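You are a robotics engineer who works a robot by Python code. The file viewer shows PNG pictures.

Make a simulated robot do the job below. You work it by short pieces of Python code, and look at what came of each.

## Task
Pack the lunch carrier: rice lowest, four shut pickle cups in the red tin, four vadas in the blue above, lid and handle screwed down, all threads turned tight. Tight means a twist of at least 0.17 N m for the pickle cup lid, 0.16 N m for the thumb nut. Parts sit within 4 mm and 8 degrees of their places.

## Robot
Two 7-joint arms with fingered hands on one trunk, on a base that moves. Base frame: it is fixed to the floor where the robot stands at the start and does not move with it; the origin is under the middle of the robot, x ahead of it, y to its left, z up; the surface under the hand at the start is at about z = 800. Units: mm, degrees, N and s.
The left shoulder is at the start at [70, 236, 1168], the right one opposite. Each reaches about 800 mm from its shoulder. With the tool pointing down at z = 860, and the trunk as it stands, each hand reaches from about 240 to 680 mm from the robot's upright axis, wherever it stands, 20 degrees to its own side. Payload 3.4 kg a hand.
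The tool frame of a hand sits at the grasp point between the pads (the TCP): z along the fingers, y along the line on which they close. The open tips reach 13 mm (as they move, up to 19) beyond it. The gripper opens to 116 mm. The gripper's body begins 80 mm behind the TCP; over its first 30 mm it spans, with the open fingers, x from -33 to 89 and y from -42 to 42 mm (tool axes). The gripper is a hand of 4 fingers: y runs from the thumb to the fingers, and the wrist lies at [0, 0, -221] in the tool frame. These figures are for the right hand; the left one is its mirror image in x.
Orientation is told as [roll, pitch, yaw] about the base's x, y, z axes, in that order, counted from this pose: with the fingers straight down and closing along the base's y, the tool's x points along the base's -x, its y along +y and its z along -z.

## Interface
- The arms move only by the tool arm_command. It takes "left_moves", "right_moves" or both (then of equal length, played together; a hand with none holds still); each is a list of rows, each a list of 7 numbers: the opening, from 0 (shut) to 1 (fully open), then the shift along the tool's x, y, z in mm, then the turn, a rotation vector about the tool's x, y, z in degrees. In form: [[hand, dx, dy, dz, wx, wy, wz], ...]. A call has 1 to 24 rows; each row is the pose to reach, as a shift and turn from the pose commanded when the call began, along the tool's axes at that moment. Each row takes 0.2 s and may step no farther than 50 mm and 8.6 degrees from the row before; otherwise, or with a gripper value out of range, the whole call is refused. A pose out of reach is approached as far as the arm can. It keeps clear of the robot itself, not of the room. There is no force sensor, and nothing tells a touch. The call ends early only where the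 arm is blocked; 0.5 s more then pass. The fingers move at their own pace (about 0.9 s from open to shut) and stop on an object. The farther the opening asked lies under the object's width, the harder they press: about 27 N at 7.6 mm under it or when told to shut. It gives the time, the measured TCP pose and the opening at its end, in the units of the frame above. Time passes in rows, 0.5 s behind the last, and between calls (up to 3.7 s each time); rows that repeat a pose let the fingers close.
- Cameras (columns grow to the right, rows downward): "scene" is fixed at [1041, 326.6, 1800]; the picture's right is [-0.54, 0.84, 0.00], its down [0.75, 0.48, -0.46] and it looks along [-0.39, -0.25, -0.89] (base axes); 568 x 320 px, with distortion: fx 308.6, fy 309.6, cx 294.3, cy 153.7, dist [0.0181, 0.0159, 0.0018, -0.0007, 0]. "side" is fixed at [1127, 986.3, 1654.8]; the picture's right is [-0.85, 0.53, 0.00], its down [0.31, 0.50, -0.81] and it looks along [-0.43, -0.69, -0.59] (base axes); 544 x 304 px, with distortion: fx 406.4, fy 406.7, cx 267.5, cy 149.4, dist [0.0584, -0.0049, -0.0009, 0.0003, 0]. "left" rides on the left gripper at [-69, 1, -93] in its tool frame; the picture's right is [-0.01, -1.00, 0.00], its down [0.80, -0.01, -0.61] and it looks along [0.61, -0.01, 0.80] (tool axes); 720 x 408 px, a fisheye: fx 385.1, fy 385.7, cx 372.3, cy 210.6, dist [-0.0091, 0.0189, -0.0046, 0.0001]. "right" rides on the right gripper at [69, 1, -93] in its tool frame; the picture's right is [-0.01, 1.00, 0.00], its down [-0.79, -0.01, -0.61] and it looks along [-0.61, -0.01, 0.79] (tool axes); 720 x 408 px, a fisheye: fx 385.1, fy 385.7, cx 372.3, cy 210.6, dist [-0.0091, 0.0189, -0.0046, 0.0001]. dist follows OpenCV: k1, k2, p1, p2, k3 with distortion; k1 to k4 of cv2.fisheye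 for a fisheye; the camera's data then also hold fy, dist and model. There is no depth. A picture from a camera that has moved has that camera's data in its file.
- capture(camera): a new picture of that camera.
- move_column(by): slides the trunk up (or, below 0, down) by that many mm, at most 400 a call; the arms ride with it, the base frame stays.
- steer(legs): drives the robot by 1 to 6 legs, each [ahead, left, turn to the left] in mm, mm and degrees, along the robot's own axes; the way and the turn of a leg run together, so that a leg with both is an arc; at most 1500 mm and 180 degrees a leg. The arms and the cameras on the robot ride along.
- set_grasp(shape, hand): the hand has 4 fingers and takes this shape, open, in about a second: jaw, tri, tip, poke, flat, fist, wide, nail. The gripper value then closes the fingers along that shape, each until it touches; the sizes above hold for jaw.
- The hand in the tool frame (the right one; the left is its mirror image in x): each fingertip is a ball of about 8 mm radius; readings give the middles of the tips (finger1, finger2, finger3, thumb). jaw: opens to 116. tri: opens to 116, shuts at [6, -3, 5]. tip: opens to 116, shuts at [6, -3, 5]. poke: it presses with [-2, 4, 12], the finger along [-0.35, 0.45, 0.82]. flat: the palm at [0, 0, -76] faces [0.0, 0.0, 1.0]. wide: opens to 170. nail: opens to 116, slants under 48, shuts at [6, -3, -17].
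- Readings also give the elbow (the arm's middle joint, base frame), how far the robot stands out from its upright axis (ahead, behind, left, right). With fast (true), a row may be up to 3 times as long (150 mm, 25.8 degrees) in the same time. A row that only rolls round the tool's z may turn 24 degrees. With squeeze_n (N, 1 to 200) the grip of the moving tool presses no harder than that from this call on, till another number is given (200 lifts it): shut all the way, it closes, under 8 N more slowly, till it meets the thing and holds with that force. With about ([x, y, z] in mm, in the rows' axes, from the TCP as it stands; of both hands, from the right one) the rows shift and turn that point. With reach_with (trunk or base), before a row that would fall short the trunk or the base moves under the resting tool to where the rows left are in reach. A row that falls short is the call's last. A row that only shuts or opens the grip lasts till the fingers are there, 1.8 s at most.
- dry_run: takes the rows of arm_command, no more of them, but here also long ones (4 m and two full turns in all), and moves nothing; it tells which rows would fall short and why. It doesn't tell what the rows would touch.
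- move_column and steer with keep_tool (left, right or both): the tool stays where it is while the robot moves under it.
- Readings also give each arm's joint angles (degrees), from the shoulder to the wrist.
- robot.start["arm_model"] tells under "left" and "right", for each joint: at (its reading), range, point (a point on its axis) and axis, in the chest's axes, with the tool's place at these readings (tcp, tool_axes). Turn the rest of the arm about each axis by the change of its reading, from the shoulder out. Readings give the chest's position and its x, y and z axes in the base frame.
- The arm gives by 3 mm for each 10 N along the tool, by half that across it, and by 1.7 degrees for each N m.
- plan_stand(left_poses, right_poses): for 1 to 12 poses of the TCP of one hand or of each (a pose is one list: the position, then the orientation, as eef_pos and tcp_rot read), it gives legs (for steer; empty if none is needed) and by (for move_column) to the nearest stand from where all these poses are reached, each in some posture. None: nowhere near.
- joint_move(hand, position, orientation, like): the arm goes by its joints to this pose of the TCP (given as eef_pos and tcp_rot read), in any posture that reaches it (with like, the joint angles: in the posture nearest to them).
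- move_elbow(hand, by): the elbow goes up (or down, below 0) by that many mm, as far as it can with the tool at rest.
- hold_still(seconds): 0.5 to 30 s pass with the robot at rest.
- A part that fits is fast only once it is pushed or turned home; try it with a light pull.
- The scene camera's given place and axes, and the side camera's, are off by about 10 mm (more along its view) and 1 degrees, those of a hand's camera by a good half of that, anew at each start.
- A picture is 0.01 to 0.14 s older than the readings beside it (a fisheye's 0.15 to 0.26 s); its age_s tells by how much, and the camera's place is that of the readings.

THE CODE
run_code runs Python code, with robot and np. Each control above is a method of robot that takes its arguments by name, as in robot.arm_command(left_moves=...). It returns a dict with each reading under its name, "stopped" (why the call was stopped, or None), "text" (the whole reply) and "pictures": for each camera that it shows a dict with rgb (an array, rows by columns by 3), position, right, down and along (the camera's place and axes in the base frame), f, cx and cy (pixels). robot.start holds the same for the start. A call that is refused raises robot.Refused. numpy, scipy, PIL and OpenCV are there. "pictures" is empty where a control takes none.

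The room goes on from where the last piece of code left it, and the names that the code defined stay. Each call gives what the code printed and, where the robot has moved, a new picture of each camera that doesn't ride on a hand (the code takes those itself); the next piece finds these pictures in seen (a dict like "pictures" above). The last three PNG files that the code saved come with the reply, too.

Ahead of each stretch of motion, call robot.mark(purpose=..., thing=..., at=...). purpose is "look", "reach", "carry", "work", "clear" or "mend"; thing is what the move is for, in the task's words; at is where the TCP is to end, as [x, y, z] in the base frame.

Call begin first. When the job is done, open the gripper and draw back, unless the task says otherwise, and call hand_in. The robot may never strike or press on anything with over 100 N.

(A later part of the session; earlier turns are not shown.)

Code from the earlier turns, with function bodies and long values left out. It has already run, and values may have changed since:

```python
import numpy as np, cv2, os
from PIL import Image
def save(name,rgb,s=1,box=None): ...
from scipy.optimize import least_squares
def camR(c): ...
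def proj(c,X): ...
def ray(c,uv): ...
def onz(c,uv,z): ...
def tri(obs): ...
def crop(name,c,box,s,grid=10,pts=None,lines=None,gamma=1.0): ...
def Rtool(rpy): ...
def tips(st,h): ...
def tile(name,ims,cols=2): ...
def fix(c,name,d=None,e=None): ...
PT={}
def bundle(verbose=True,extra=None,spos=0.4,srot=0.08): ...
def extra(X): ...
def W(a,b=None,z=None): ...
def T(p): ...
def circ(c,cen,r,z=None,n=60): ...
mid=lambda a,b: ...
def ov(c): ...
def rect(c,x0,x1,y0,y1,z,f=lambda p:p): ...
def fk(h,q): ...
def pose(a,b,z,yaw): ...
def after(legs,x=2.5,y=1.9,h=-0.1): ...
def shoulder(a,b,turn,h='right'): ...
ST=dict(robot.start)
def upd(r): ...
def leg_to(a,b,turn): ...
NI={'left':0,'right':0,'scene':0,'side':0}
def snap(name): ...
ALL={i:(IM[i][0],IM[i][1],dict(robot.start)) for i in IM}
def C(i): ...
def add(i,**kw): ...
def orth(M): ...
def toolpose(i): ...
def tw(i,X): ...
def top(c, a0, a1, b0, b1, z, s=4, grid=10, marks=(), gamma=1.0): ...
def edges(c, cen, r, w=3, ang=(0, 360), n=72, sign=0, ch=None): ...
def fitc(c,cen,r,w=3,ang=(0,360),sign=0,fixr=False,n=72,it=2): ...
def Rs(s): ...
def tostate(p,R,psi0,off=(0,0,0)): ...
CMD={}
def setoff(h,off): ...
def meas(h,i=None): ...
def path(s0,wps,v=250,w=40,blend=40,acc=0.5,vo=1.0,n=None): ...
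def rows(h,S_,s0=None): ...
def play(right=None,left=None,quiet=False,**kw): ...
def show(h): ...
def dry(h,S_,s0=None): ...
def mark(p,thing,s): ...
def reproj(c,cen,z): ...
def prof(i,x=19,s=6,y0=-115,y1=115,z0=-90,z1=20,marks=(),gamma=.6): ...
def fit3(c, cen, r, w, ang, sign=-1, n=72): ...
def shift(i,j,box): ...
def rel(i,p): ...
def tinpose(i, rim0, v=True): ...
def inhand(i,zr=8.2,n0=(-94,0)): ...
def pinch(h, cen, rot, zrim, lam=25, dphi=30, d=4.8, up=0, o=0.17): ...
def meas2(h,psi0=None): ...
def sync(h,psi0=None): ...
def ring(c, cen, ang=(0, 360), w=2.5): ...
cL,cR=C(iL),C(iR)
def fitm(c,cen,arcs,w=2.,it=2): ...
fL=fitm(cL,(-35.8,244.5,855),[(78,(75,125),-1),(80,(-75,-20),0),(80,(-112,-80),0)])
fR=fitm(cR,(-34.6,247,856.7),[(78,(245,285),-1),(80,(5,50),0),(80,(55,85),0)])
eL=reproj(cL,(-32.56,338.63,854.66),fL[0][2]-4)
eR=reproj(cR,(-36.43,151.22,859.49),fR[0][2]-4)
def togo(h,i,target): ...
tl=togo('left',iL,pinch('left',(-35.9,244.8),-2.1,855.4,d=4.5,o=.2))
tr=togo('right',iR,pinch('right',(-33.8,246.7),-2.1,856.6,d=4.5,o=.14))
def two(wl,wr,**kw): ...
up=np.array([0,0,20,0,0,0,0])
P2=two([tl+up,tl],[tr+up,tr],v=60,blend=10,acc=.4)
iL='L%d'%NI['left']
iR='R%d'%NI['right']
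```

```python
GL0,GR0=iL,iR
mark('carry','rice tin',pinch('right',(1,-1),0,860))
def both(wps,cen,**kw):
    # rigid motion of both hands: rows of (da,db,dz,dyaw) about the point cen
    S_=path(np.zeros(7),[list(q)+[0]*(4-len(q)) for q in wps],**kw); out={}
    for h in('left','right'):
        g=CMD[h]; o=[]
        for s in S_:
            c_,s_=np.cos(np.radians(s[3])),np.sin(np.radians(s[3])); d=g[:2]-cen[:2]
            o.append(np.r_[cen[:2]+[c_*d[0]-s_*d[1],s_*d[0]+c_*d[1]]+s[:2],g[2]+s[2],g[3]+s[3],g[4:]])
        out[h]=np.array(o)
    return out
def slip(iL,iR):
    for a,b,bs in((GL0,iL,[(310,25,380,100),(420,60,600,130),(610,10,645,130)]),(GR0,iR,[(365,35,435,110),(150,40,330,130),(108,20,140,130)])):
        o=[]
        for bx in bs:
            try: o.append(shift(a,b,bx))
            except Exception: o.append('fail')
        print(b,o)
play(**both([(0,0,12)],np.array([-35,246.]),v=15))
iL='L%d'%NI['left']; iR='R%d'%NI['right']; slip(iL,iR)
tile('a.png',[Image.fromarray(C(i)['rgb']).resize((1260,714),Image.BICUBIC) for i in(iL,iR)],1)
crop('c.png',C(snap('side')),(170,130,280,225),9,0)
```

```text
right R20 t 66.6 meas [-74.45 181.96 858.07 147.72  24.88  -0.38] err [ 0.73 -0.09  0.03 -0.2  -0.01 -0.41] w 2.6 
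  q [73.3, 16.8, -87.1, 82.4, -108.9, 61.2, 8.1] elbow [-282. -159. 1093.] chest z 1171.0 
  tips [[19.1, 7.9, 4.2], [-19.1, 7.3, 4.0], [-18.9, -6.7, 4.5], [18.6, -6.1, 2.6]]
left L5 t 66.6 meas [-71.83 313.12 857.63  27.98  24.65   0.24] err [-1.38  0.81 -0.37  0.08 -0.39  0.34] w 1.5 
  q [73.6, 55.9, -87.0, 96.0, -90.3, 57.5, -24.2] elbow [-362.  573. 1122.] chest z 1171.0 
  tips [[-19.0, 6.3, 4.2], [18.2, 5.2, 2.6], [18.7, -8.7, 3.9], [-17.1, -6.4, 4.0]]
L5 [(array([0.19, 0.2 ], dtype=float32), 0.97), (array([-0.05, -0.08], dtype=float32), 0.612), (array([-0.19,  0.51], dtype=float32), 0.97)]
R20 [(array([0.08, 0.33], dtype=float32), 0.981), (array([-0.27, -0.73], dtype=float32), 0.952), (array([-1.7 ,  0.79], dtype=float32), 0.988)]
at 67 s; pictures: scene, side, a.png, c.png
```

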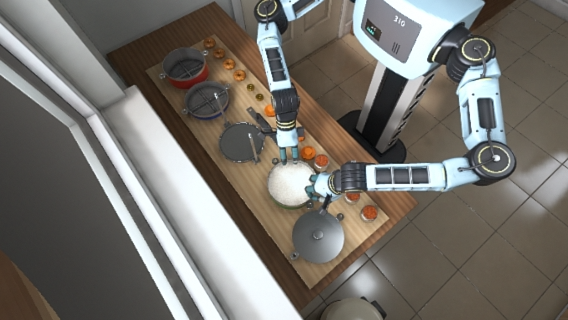

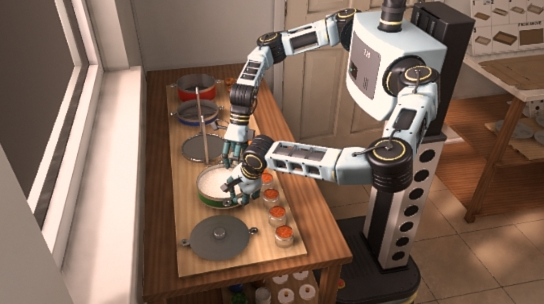

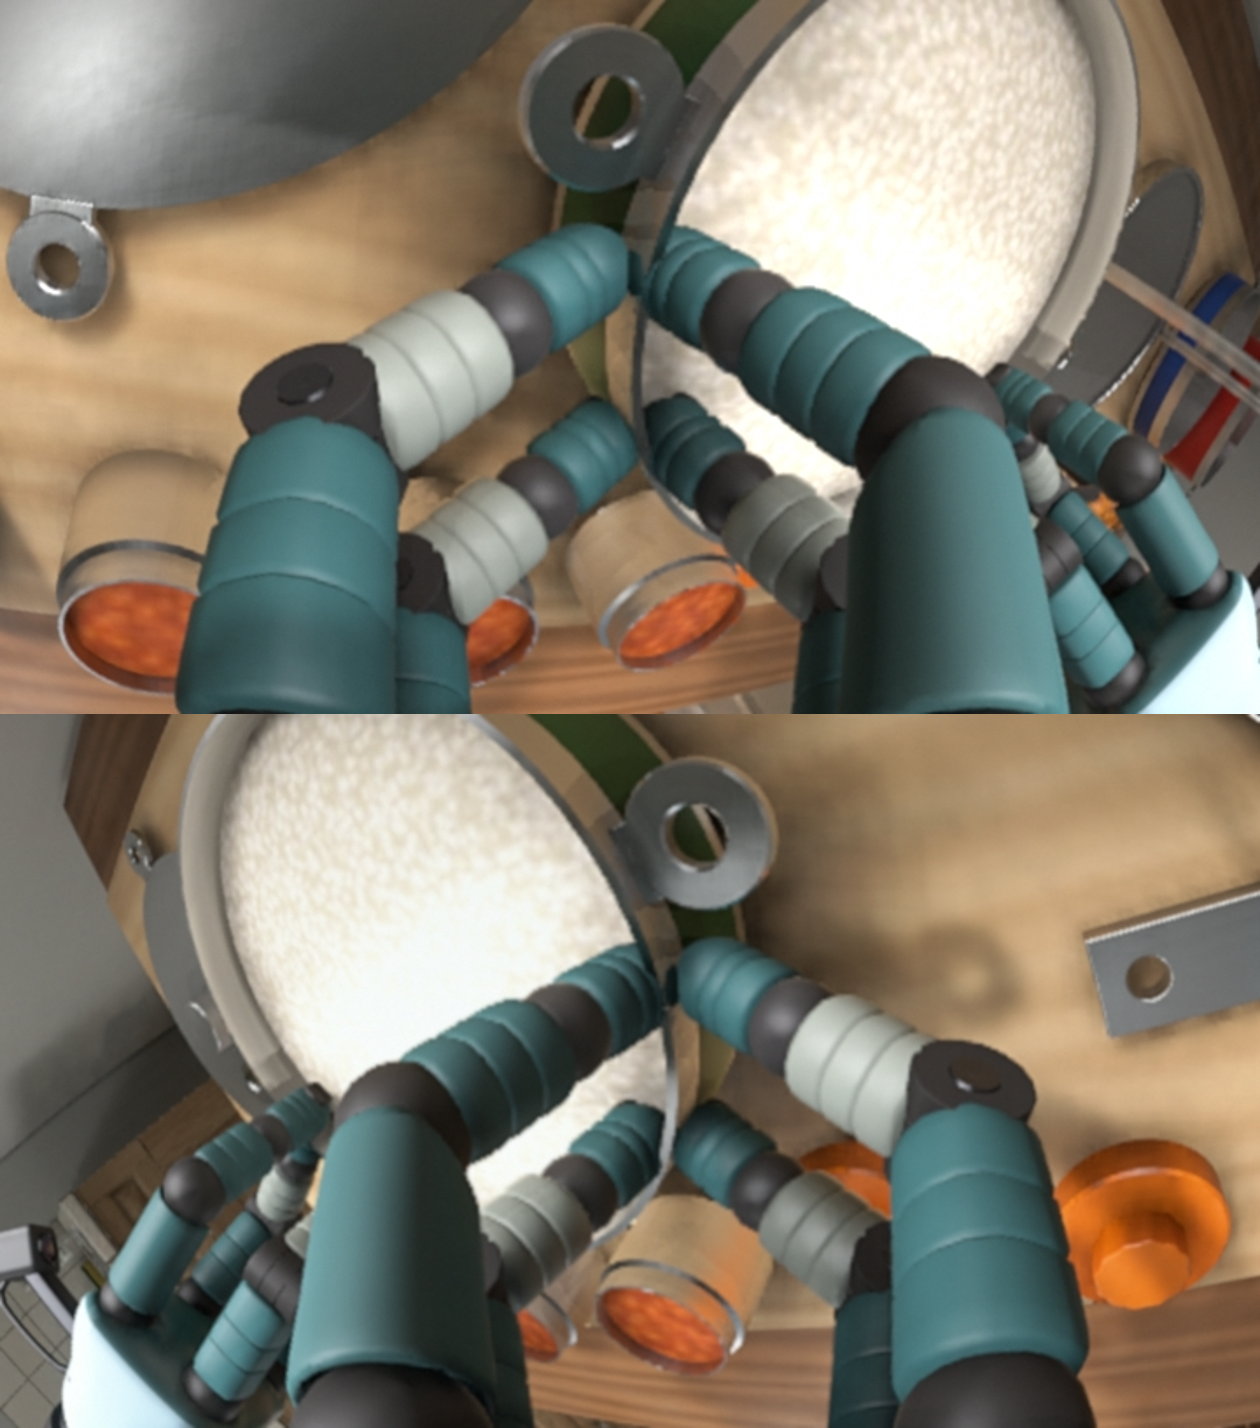

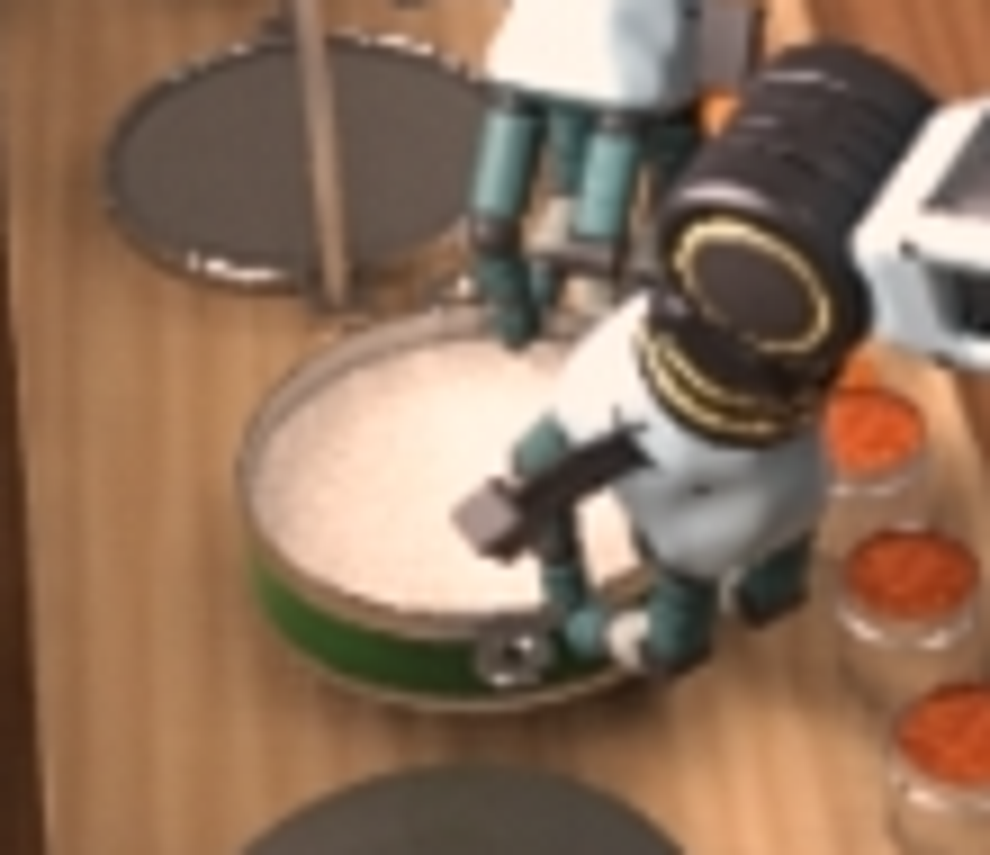

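```python
P2=both([(0,0,198,0),(36,-246.5,198,2.1),(36,-246.5,160,2.1)],np.array([-35,245.7]),v=130,blend=[50,22],acc=.7)
dry('left',P2['left']); dry('right',P2['right']); print(len(P2['left']))
play(**P2)
iL='L%d'%NI['left']; iR='R%d'%NI['right']; slip(iL,iR)
tile('a.png',[Image.fromarray(C(i)['rgb']).resize((1260,714),Image.BICUBIC) for i in(iL,iR)],1)
```

```text
dry left left hand would fall short: row 19, 20, 21, 22 (row 19: the arm would meet the other arm; short by 13.0 mm and 0.0 degrees; the last pose is in reach with the trunk moved by -50.0 mm; with reach_with the robot looks for a place from which the rows are in reach)
left fingertips at the last pose, as now bent (base frame): [[696.0, -32.0, 1017.0], [659.0, -40.0, 1019.0], [662.0, -52.0, 1023.0], [698.0, -43.0, 1023.0]]
dry right every row is in reach
right fingertips at the last pose, as now bent (base frame): [[644.0, -187.0, 1015.0], [619.0, -158.0, 1015.0], [629.0, -149.0, 1021.0], [652.0, -178.0, 1022.0]]
22
right R21 t 71.5 meas [ -34.1   -68.87 1018.19  150.08   24.74   -0.06] err [ 2.72 -2.99  0.15  0.06 -0.15 -0.09] w 2.2 
  q [81.4, 48.8, -68.5, 87.1, -86.6, 82.0, -23.9] elbow [-347. -298. 1152.] chest z 1171.5 
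  tips [[18.9, 7.2, 2.8], [-19.3, 5.8, 2.8], [-18.9, -6.7, 4.5], [18.1, -6.4, 3.5]]
left L6 t 71.5 meas [ -37.66   62.76 1020.77   29.96   24.6    -0.05] err [-0.79 -1.71  2.77 -0.04 -0.44  0.05] w 1.3 
  q [92.5, 12.9, -83.3, 72.6, -90.4, 72.9, 0.6] elbow [-260.  392. 1189.] chest z 1171.5 
  tips [[-19.0, 6.3, 4.2], [18.2, 5.2, 2.6], [18.7, -8.7, 3.9], [-17.1, -6.4, 4.0]]
L6 [(array([0.07, 0.81], dtype=float32), 0.718), 'fail', (array([-2.33,  0.3 ], dtype=float32), 0.892)]
R21 [(array([ 0.24, -6.89], dtype=float32), 0.546), (array([ 0.99, -1.73], dtype=float32), 0.893), (array([-3.03,  5.44], dtype=float32), 0.897)]
at 72 s; pictures: scene, side, a.png
```

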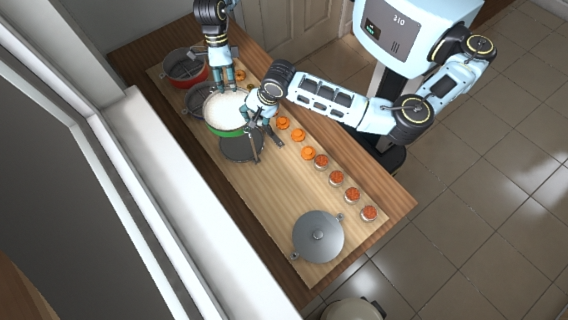

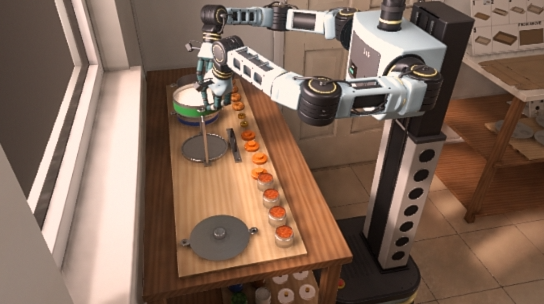

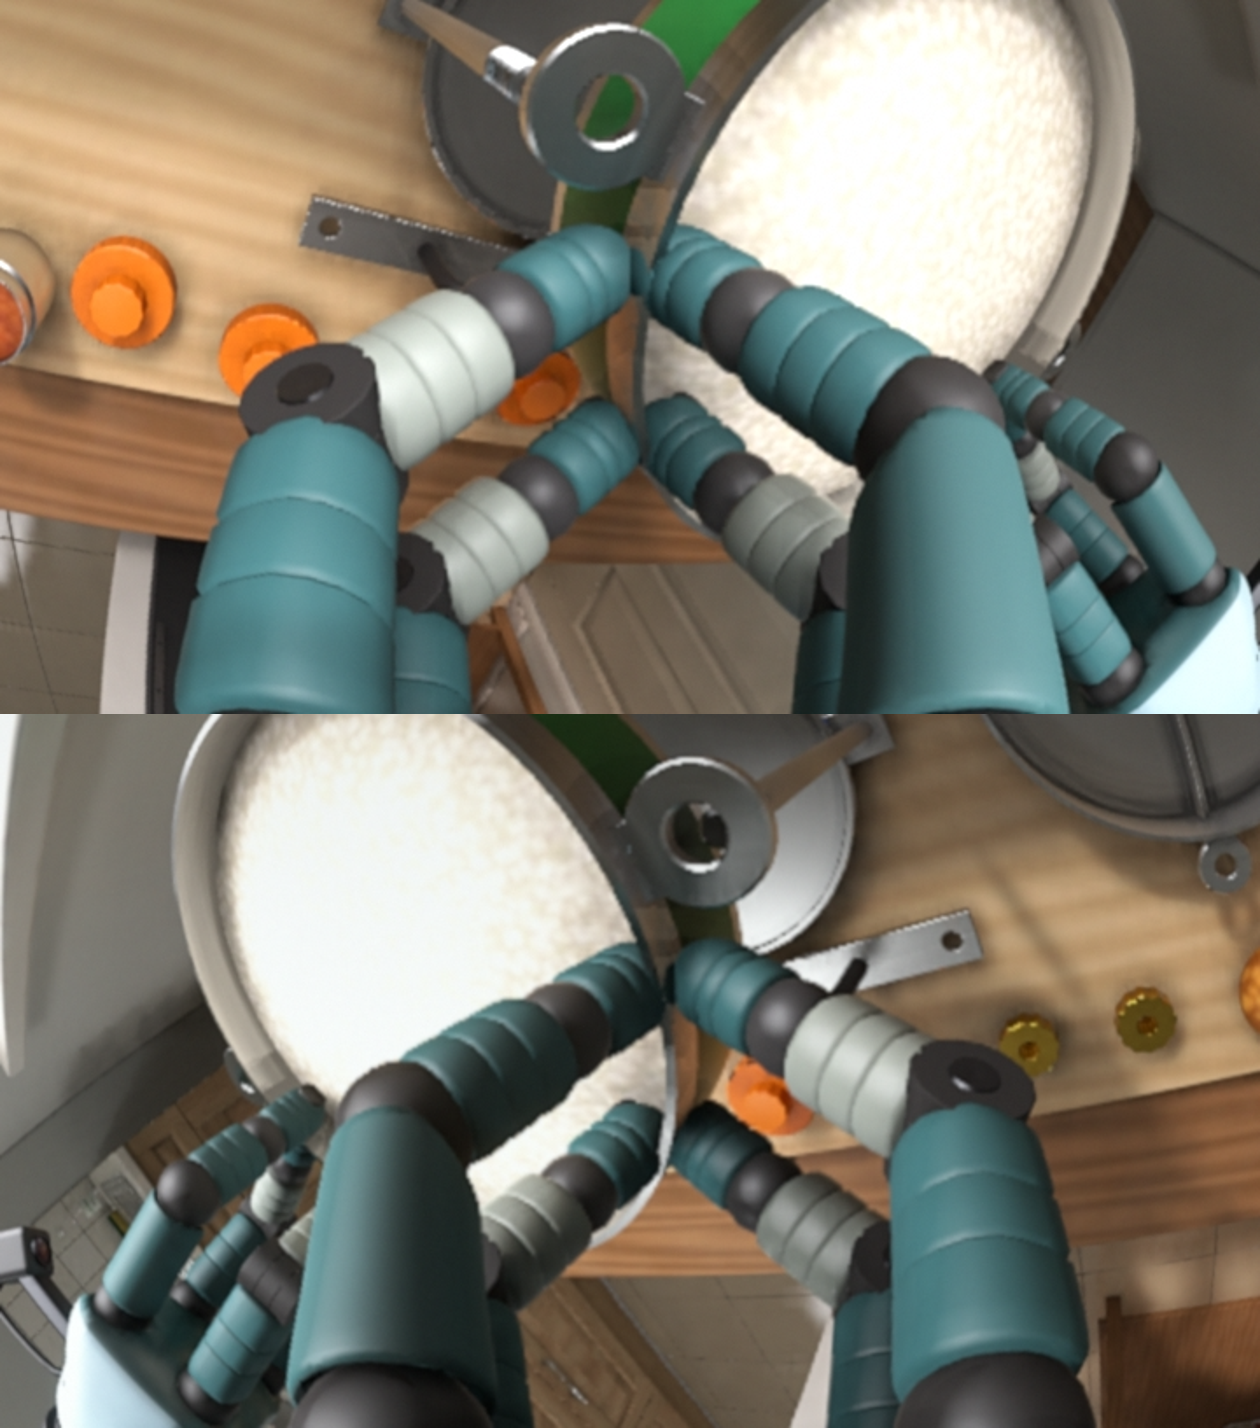

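```python
def zonrod(c,uv,xy):
    v=ray(c,uv)[0]; t=((np.array(xy)-c['position'][:2])@v[:2])/(v[:2]@v[:2]); return c['position']+t*v
print('thread start',zonrod(C('R0'),(355.3,352.3),PT['rod1'][:2]),zonrod(C('R1'),(68,168.3),PT['rod2'][:2]),T(PT['rod1']),T(PT['rod2']))
cL,cR=C(iL),C(iR)
def rodl(c,p): return [proj(c,[[p[0],p[1],z] for z in np.linspace(818,1003,30)])]+[circ(c,p,3,z) for z in(818,983,1003)]
tile('a.png',[crop(None,cL,(205,0,405,120),7,10,lines=rodl(cL,PT['rod2']),gamma=.7),crop(None,cR,(340,0,540,120),7,10,lines=rodl(cR,PT['rod1']),gamma=.7)],1)
tile('b.png',[top(cL,-30,30,65,125,1023,11,5),top(cR,-30,30,-125,-65,1022,11,5)])
```

```text
thread start [ 666.93 -203.61  981.68] [725.79 -27.58 979.29] [   1.41  -93.16 1003.39] [   1.24   93.08 1003.34]
at 72 s; pictures: a.png, b.png
```

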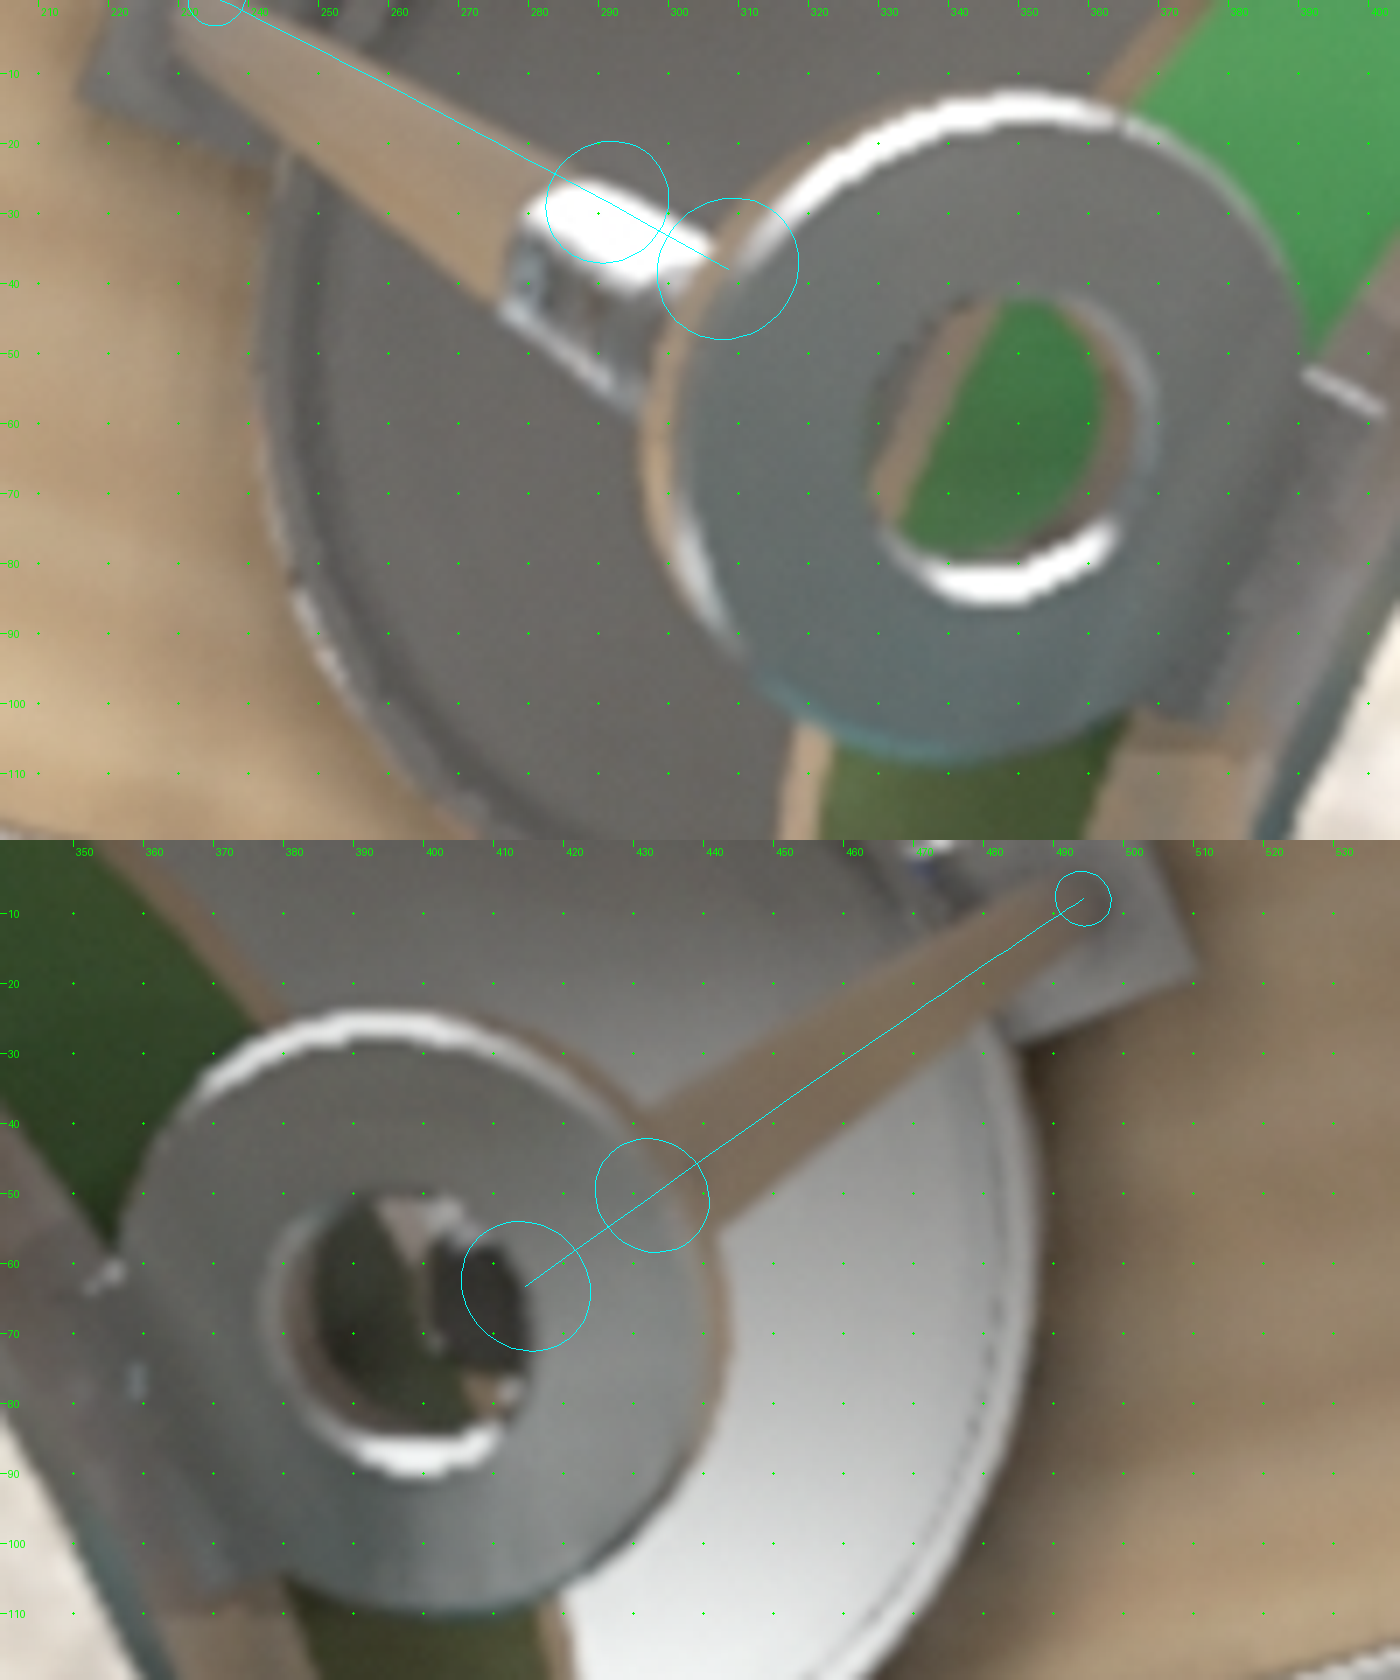

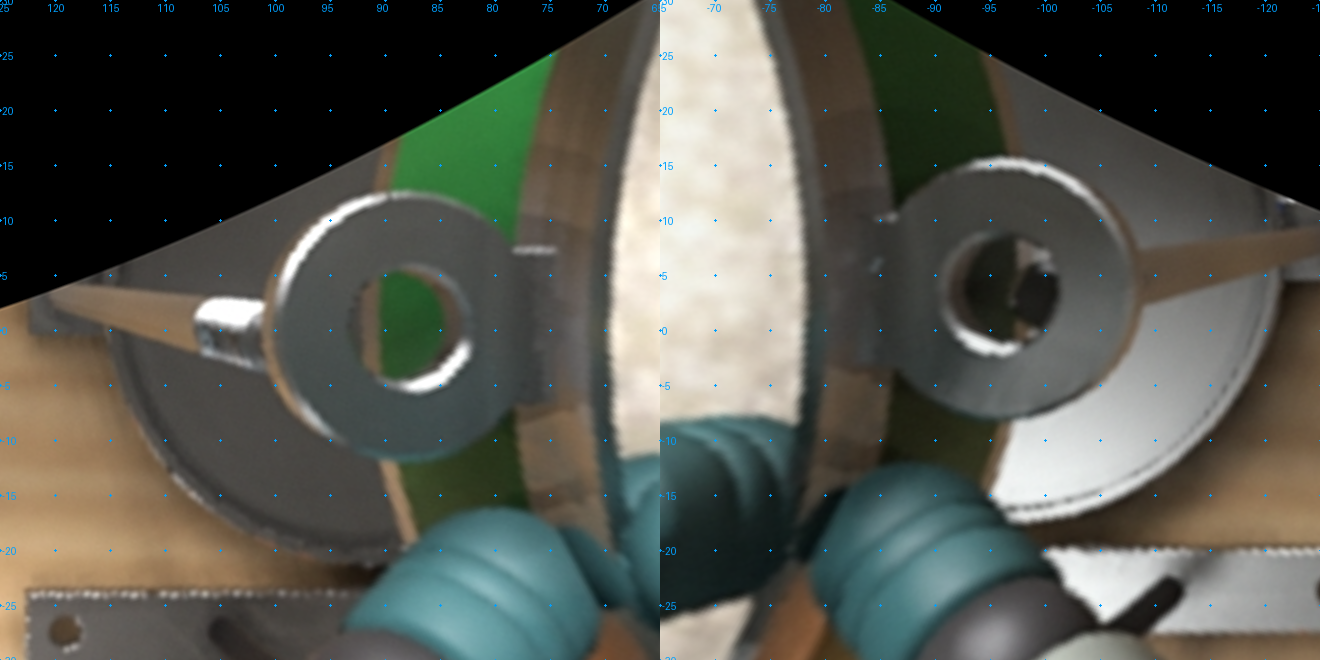

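```python
eL=reproj(cL,(0.4,88.0,1023),1025); eR=reproj(cR,(3.9,-96.0,1023),1022.3)
print('ears',eL,eR)
print('L rod: thread',T(onz(cL,(286,36),980.5)),'base',T(onz(cL,(233.5,2),818)))
print('R rod: tip',T(onz(cR,(411,66),1003.3)),'base',T(onz(cR,(492.5,9),818)))
print('handle holes',T(onz(cL,(188.3,129.3),816.4)),T(PT['h2']),T(onz(cR,(544,129),816.4)),T(PT['h1']))
print('nut',T(onz(cR,(655,177),826)),T(PT['nut1']),'blue',T(onz(cR,(700,85.5),842.4)),T(PT['blue_n']))
print(T(cL['position']),T(cR['position']))
```

```text
ears [   0.51   88.98 1025.  ] [   3.84  -95.66 1022.3 ]
L rod: thread [[ -1.92  92.92 980.5 ]] base [[ -1.18  93.58 818.  ]]
R rod: tip [[   1.1   -91.79 1003.3 ]] base [[  1.11 -91.58 818.  ]]
handle holes [[-105.01   91.44  816.4 ]] [-102.56   92.58  816.7 ] [[-101.92  -94.07  816.4 ]] [-102.55  -94.21  816.67]
nut [[-161.33 -176.46  826.  ]] [-162.29 -176.06  826.24] blue [[ -88.98 -221.42  842.4 ]] [ -90.52 -221.06  842.64]
[   5.24  130.64 1109.76] [  11.47 -140.82 1114.33]
at 72 s; pictures: none, as the robot has not moved
```

```python
CEN=np.array([1,-1.])
play(**both([(-2.5,4.05,-6,-.15),(-2.5,4.05,-13,-.15)],CEN,v=20,blend=3))
iL='L%d'%NI['left']; iR='R%d'%NI['right']; cL,cR=C(iL),C(iR)
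zl=meas('left',iL)[0][2]+4.2; zr=meas('right',iR)[0][2]+4.1
tile('b.png',[top(cL,-22,22,71,115,zl,15,5),top(cR,-22,22,-115,-71,zr,15,5),top(cL,-22,22,71,115,1003.3,15,5),top(cR,-22,22,-115,-71,1003.3,15,5)]); print(zl,zr)
```

```text
right R22 t 73.6 meas [ -37.78  -64.67 1004.35  150.1    24.76   -0.09] err [ 1.71 -2.94 -0.69  0.23 -0.13 -0.13] w 2.2 
  q [80.0, 49.2, -69.0, 88.7, -87.5, 80.3, -23.1] elbow [-346. -297. 1147.] chest z 1171.5 
  tips [[18.9, 7.2, 2.8], [-19.3, 5.8, 2.8], [-18.9, -6.7, 4.5], [18.1, -6.4, 3.5]]
left L7 t 73.6 meas [ -40.6    66.29 1005.55   29.89   24.64    0.08] err [-1.41 -2.32  0.55  0.04 -0.39  0.18] w 1.4 
  q [91.2, 14.4, -84.0, 74.8, -91.2, 71.6, 1.2] elbow [-266.  400. 1180.] chest z 1171.5 
  tips [[-17.9, 6.2, 2.8], [18.2, 5.2, 2.6], [18.7, -8.7, 3.9], [-17.9, -8.4, 4.1]]
1009.7456811265464 1008.4518084889601
at 74 s; pictures: scene, side, b.png
```

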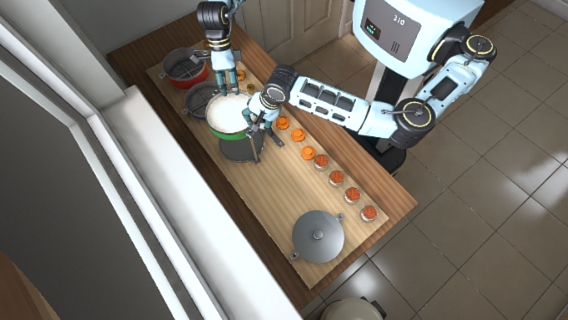

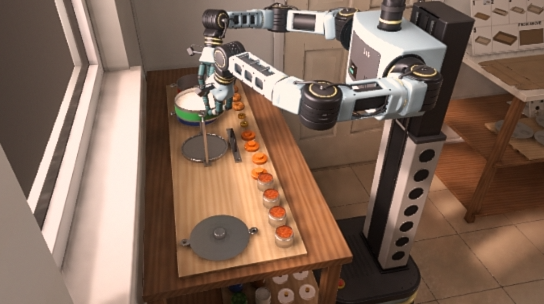

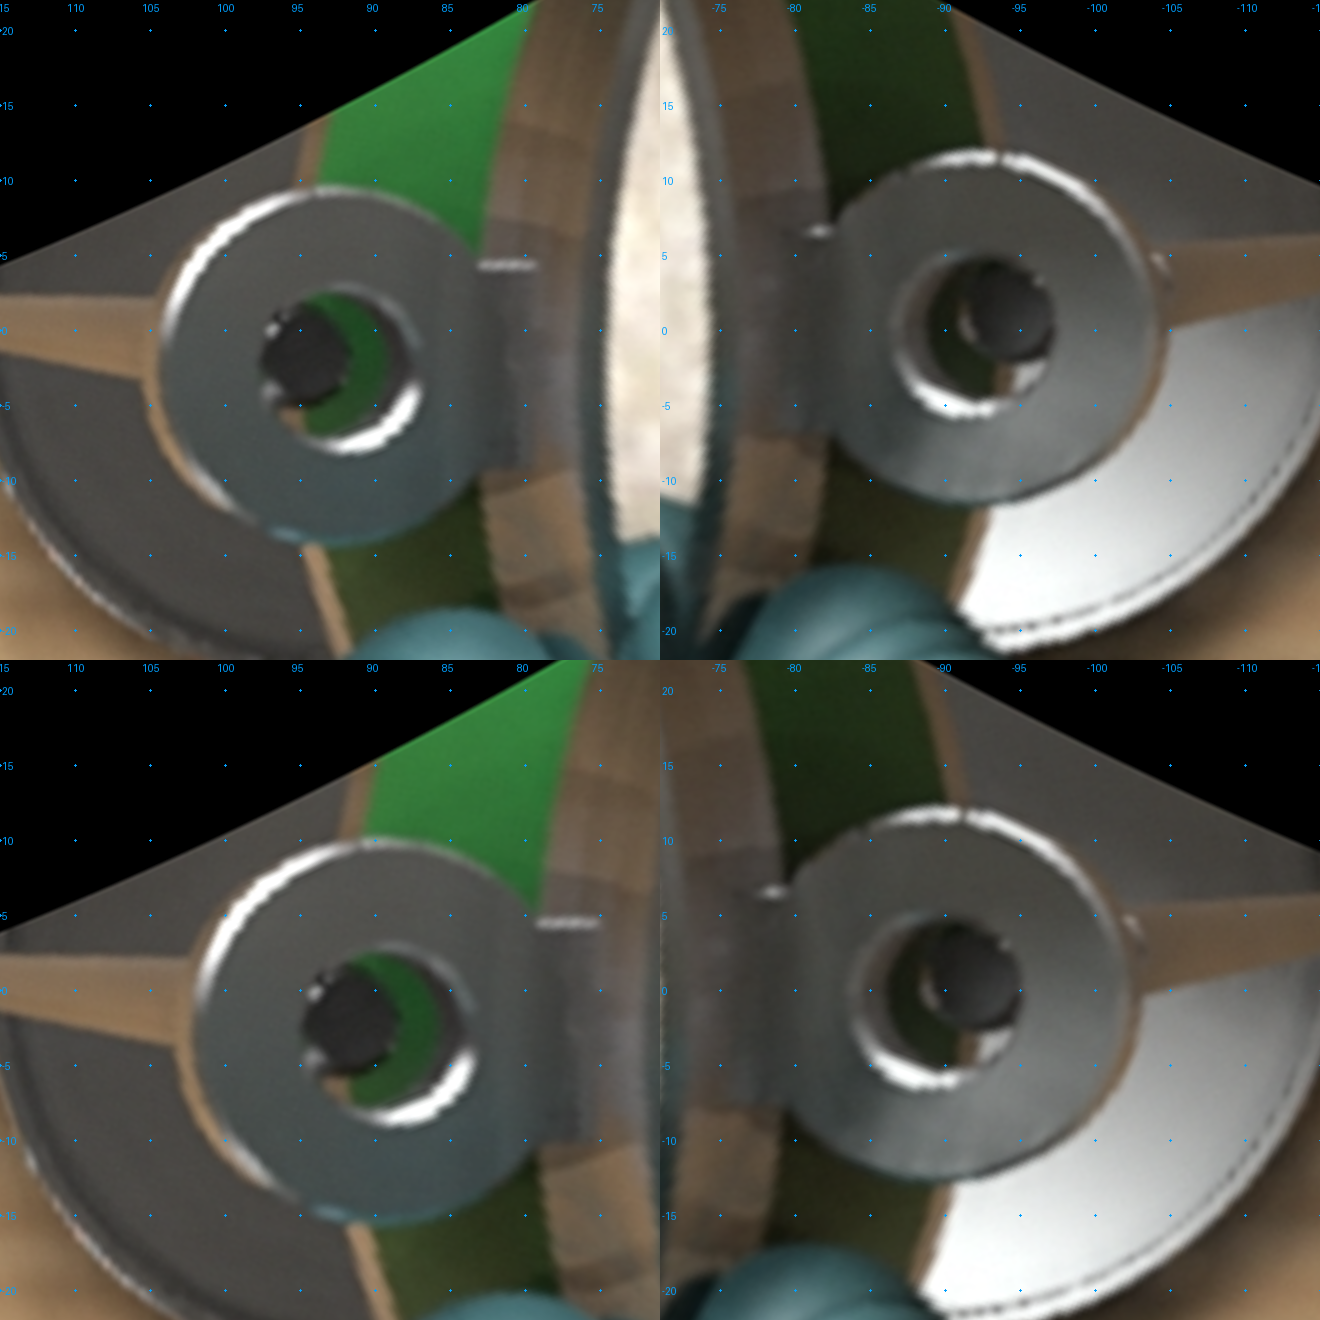

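```python
play(**both([(.5,0,-2,.1),(.5,0,-14,.1)],CEN,v=20,blend=1),quiet=True)
iL=snap('left'); iR=snap('right')
def eyes(iL,iR,dz=4.1,s=11):
    zl=meas('left',iL)[0][2]+dz; zr=meas('right',iR)[0][2]+dz
    return [top(C(iL),-20,20,73,113,zl,s,5),top(C(iR),-20,20,-113,-73,zr,s,5)]
E=eyes(iL,iR); tile('b.png',E); print(ST['left_fingertips'],ST['right_fingertips'],meas('left',iL)[0]-CMD['left'][:6],meas('right',iR)[0]-CMD['right'][:6])
```

```text
[[-17.9, 6.2, 2.8], [18.2, 5.2, 2.6], [18.7, -8.7, 3.9], [-17.9, -8.4, 4.1]] [[18.9, 7.2, 2.8], [-19.3, 5.8, 2.8], [-18.9, -6.7, 4.5], [18.1, -6.4, 3.5]] [-0.73 -1.22  0.58 -0.1  -0.45  0.07] [ 0.58 -1.92 -1.01  0.03  0.12 -0.3 ]
at 77 s; pictures: scene, side, b.png
```

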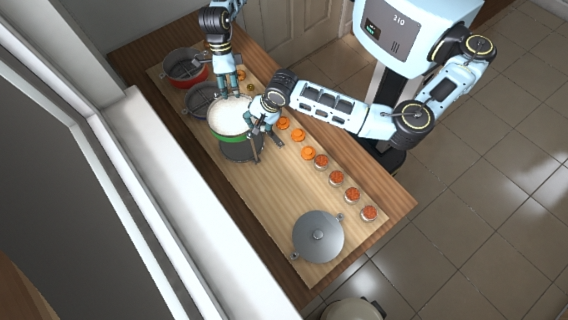

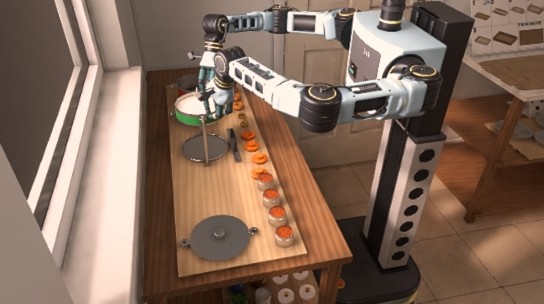

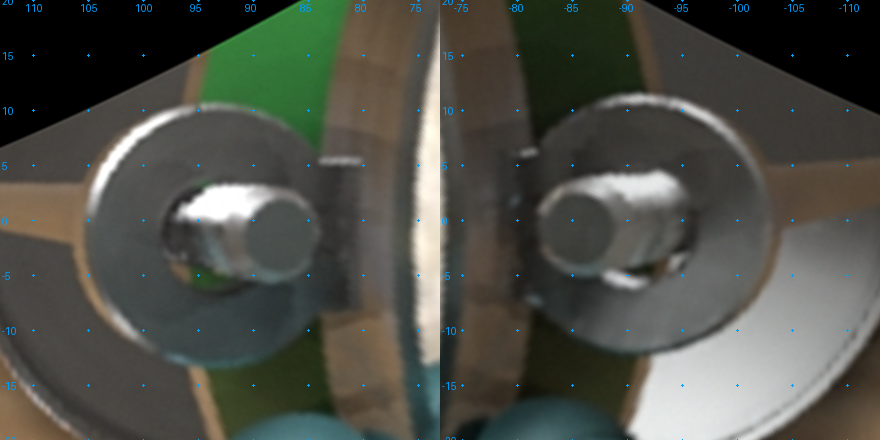

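```python
play(**both([(0,0,-122,0)],CEN,v=70,acc=.6))
iL='L%d'%NI['left']; iR='R%d'%NI['right']
tile('b.png',eyes(iL,iR))
tile('a.png',[Image.fromarray(C(i)['rgb']).resize((1260,714),Image.BICUBIC) for i in(iL,iR)],1)
crop('c.png',C(snap('side')),(165,75,270,185),9,0)
```

```text
right R24 t 79.4 meas [-36.64 -64.29 868.79 150.13  24.96  -0.08] err [ 2.25 -2.49 -0.25  0.16  0.07 -0.12] w 2.9 
  q [66.4, 48.4, -73.6, 85.8, -93.9, 64.8, -28.2] elbow [-357. -295. 1098.] chest z 1171.5 
  tips [[19.1, 6.7, 2.6], [-19.3, 5.8, 2.8], [-18.9, -6.7, 4.5], [17.3, -6.8, 2.9]]
left L9 t 79.4 meas [-41.04  68.81 868.84  29.91  24.68   0.04] err [-2.23  0.27 -0.17 -0.04 -0.36  0.14] w 2.3 
  q [78.7, 13.8, -90.9, 72.2, -99.5, 58.4, -0.2] elbow [-267.  400. 1120.] chest z 1171.5 
  tips [[-19.3, 5.8, 3.0], [19.6, 4.1, 2.9], [19.5, -7.9, 5.5], [-17.9, -8.4, 4.1]]
at 79 s; pictures: scene, side, b.png, a.png, c.png
```

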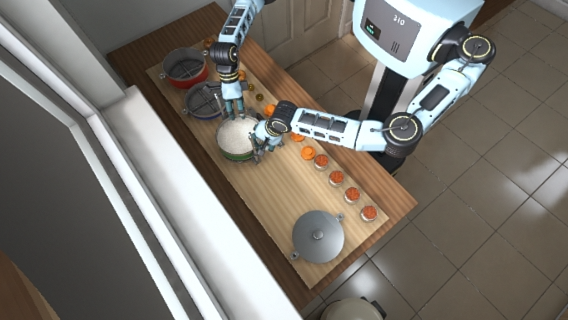

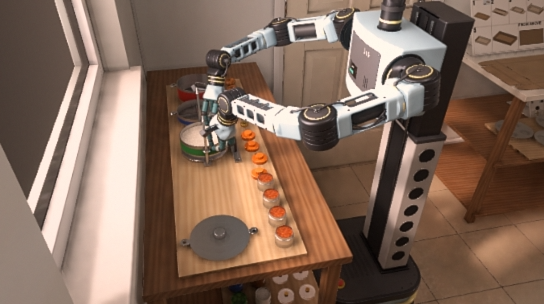

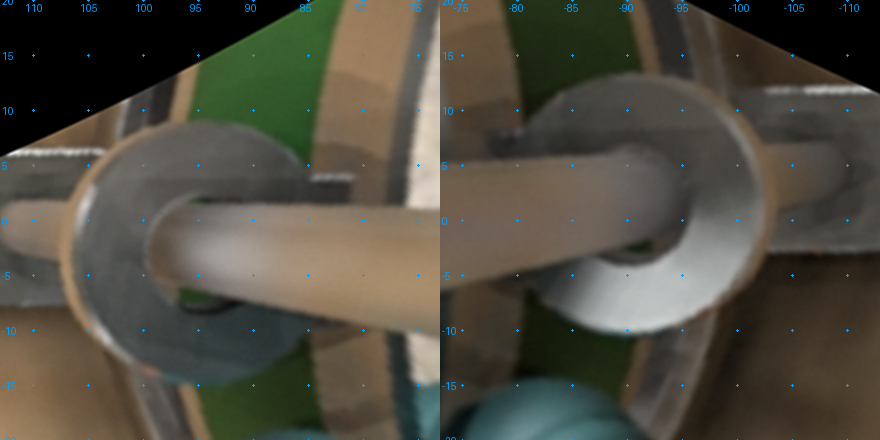

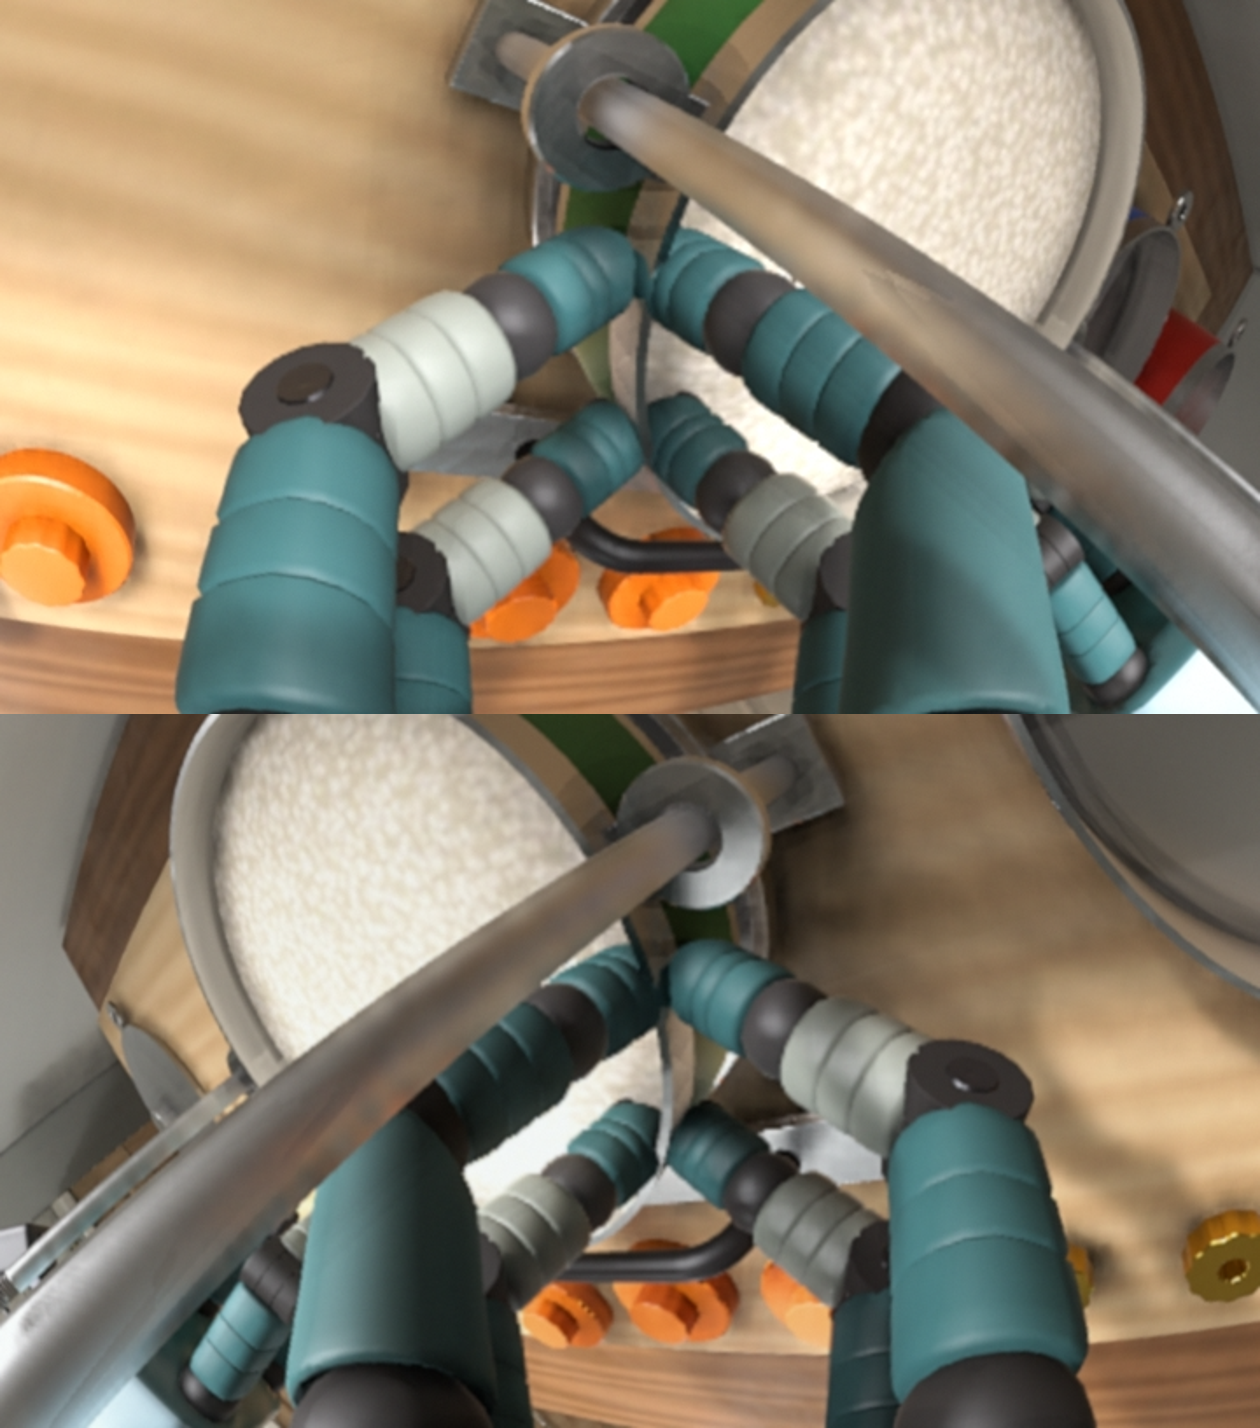

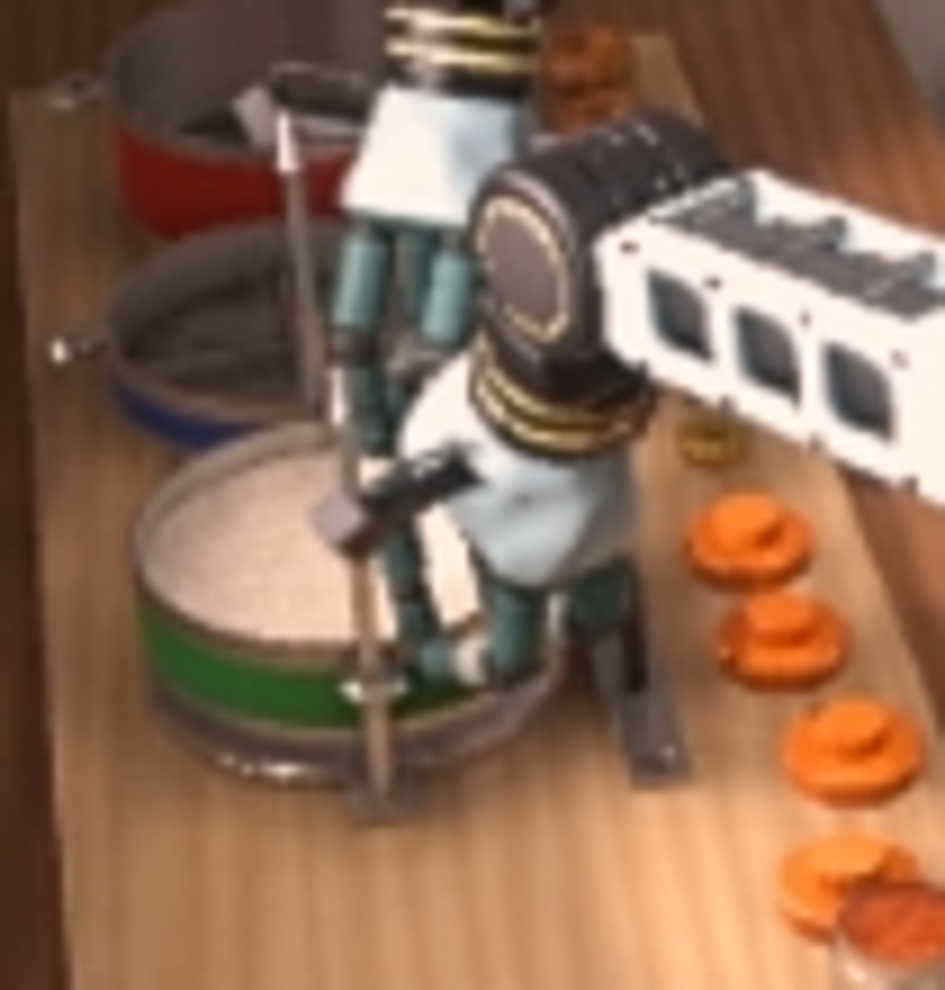

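```python
play(**both([(0.3,0,-18.5,0.1)],CEN,v=20,acc=.5))
iL='L%d'%NI['left']; iR='R%d'%NI['right']
tile('a.png',[Image.fromarray(C(i)['rgb']).resize((1260,714),Image.BICUBIC) for i in(iL,iR)],1)
crop('c.png',C(snap('side')),(165,75,270,185),9,0)
print(CMD)
```

```text
right R25 t 81.3 meas [-38.22 -63.2  856.2  150.28  25.21  -0.19] err [ 0.26 -1.33  5.66  0.21  0.32 -0.23] w 3.0 
  q [65.1, 47.5, -73.9, 84.1, -94.0, 63.4, -29.6] elbow [-354. -291. 1093.] chest z 1173.0 
  tips [[19.1, 6.7, 2.6], [-19.6, 5.0, 2.9], [-18.9, -6.7, 4.5], [17.3, -7.2, 3.9]]
left L10 t 81.3 meas [-41.44  69.26 856.21  30.02  25.21   0.46] err [-2.8   0.79  5.71 -0.03  0.17  0.56] w 2.3 
  q [76.9, 13.4, -91.2, 70.7, -99.8, 56.6, -1.4] elbow [-270.  397. 1113.] chest z 1173.0 
  tips [[-19.3, 5.8, 3.0], [19.6, 4.1, 2.9], [18.9, -8.7, 4.8], [-17.9, -8.4, 4.1]]
{'right': array([-38.48, -61.87, 850.54, 150.07,  24.89,   0.04,   0.  ]), 'left': array([-38.64,  68.47, 850.5 ,  30.05,  25.03,  -0.1 ,   0.  ])}
at 81 s; pictures: scene, side, a.png, c.png
```

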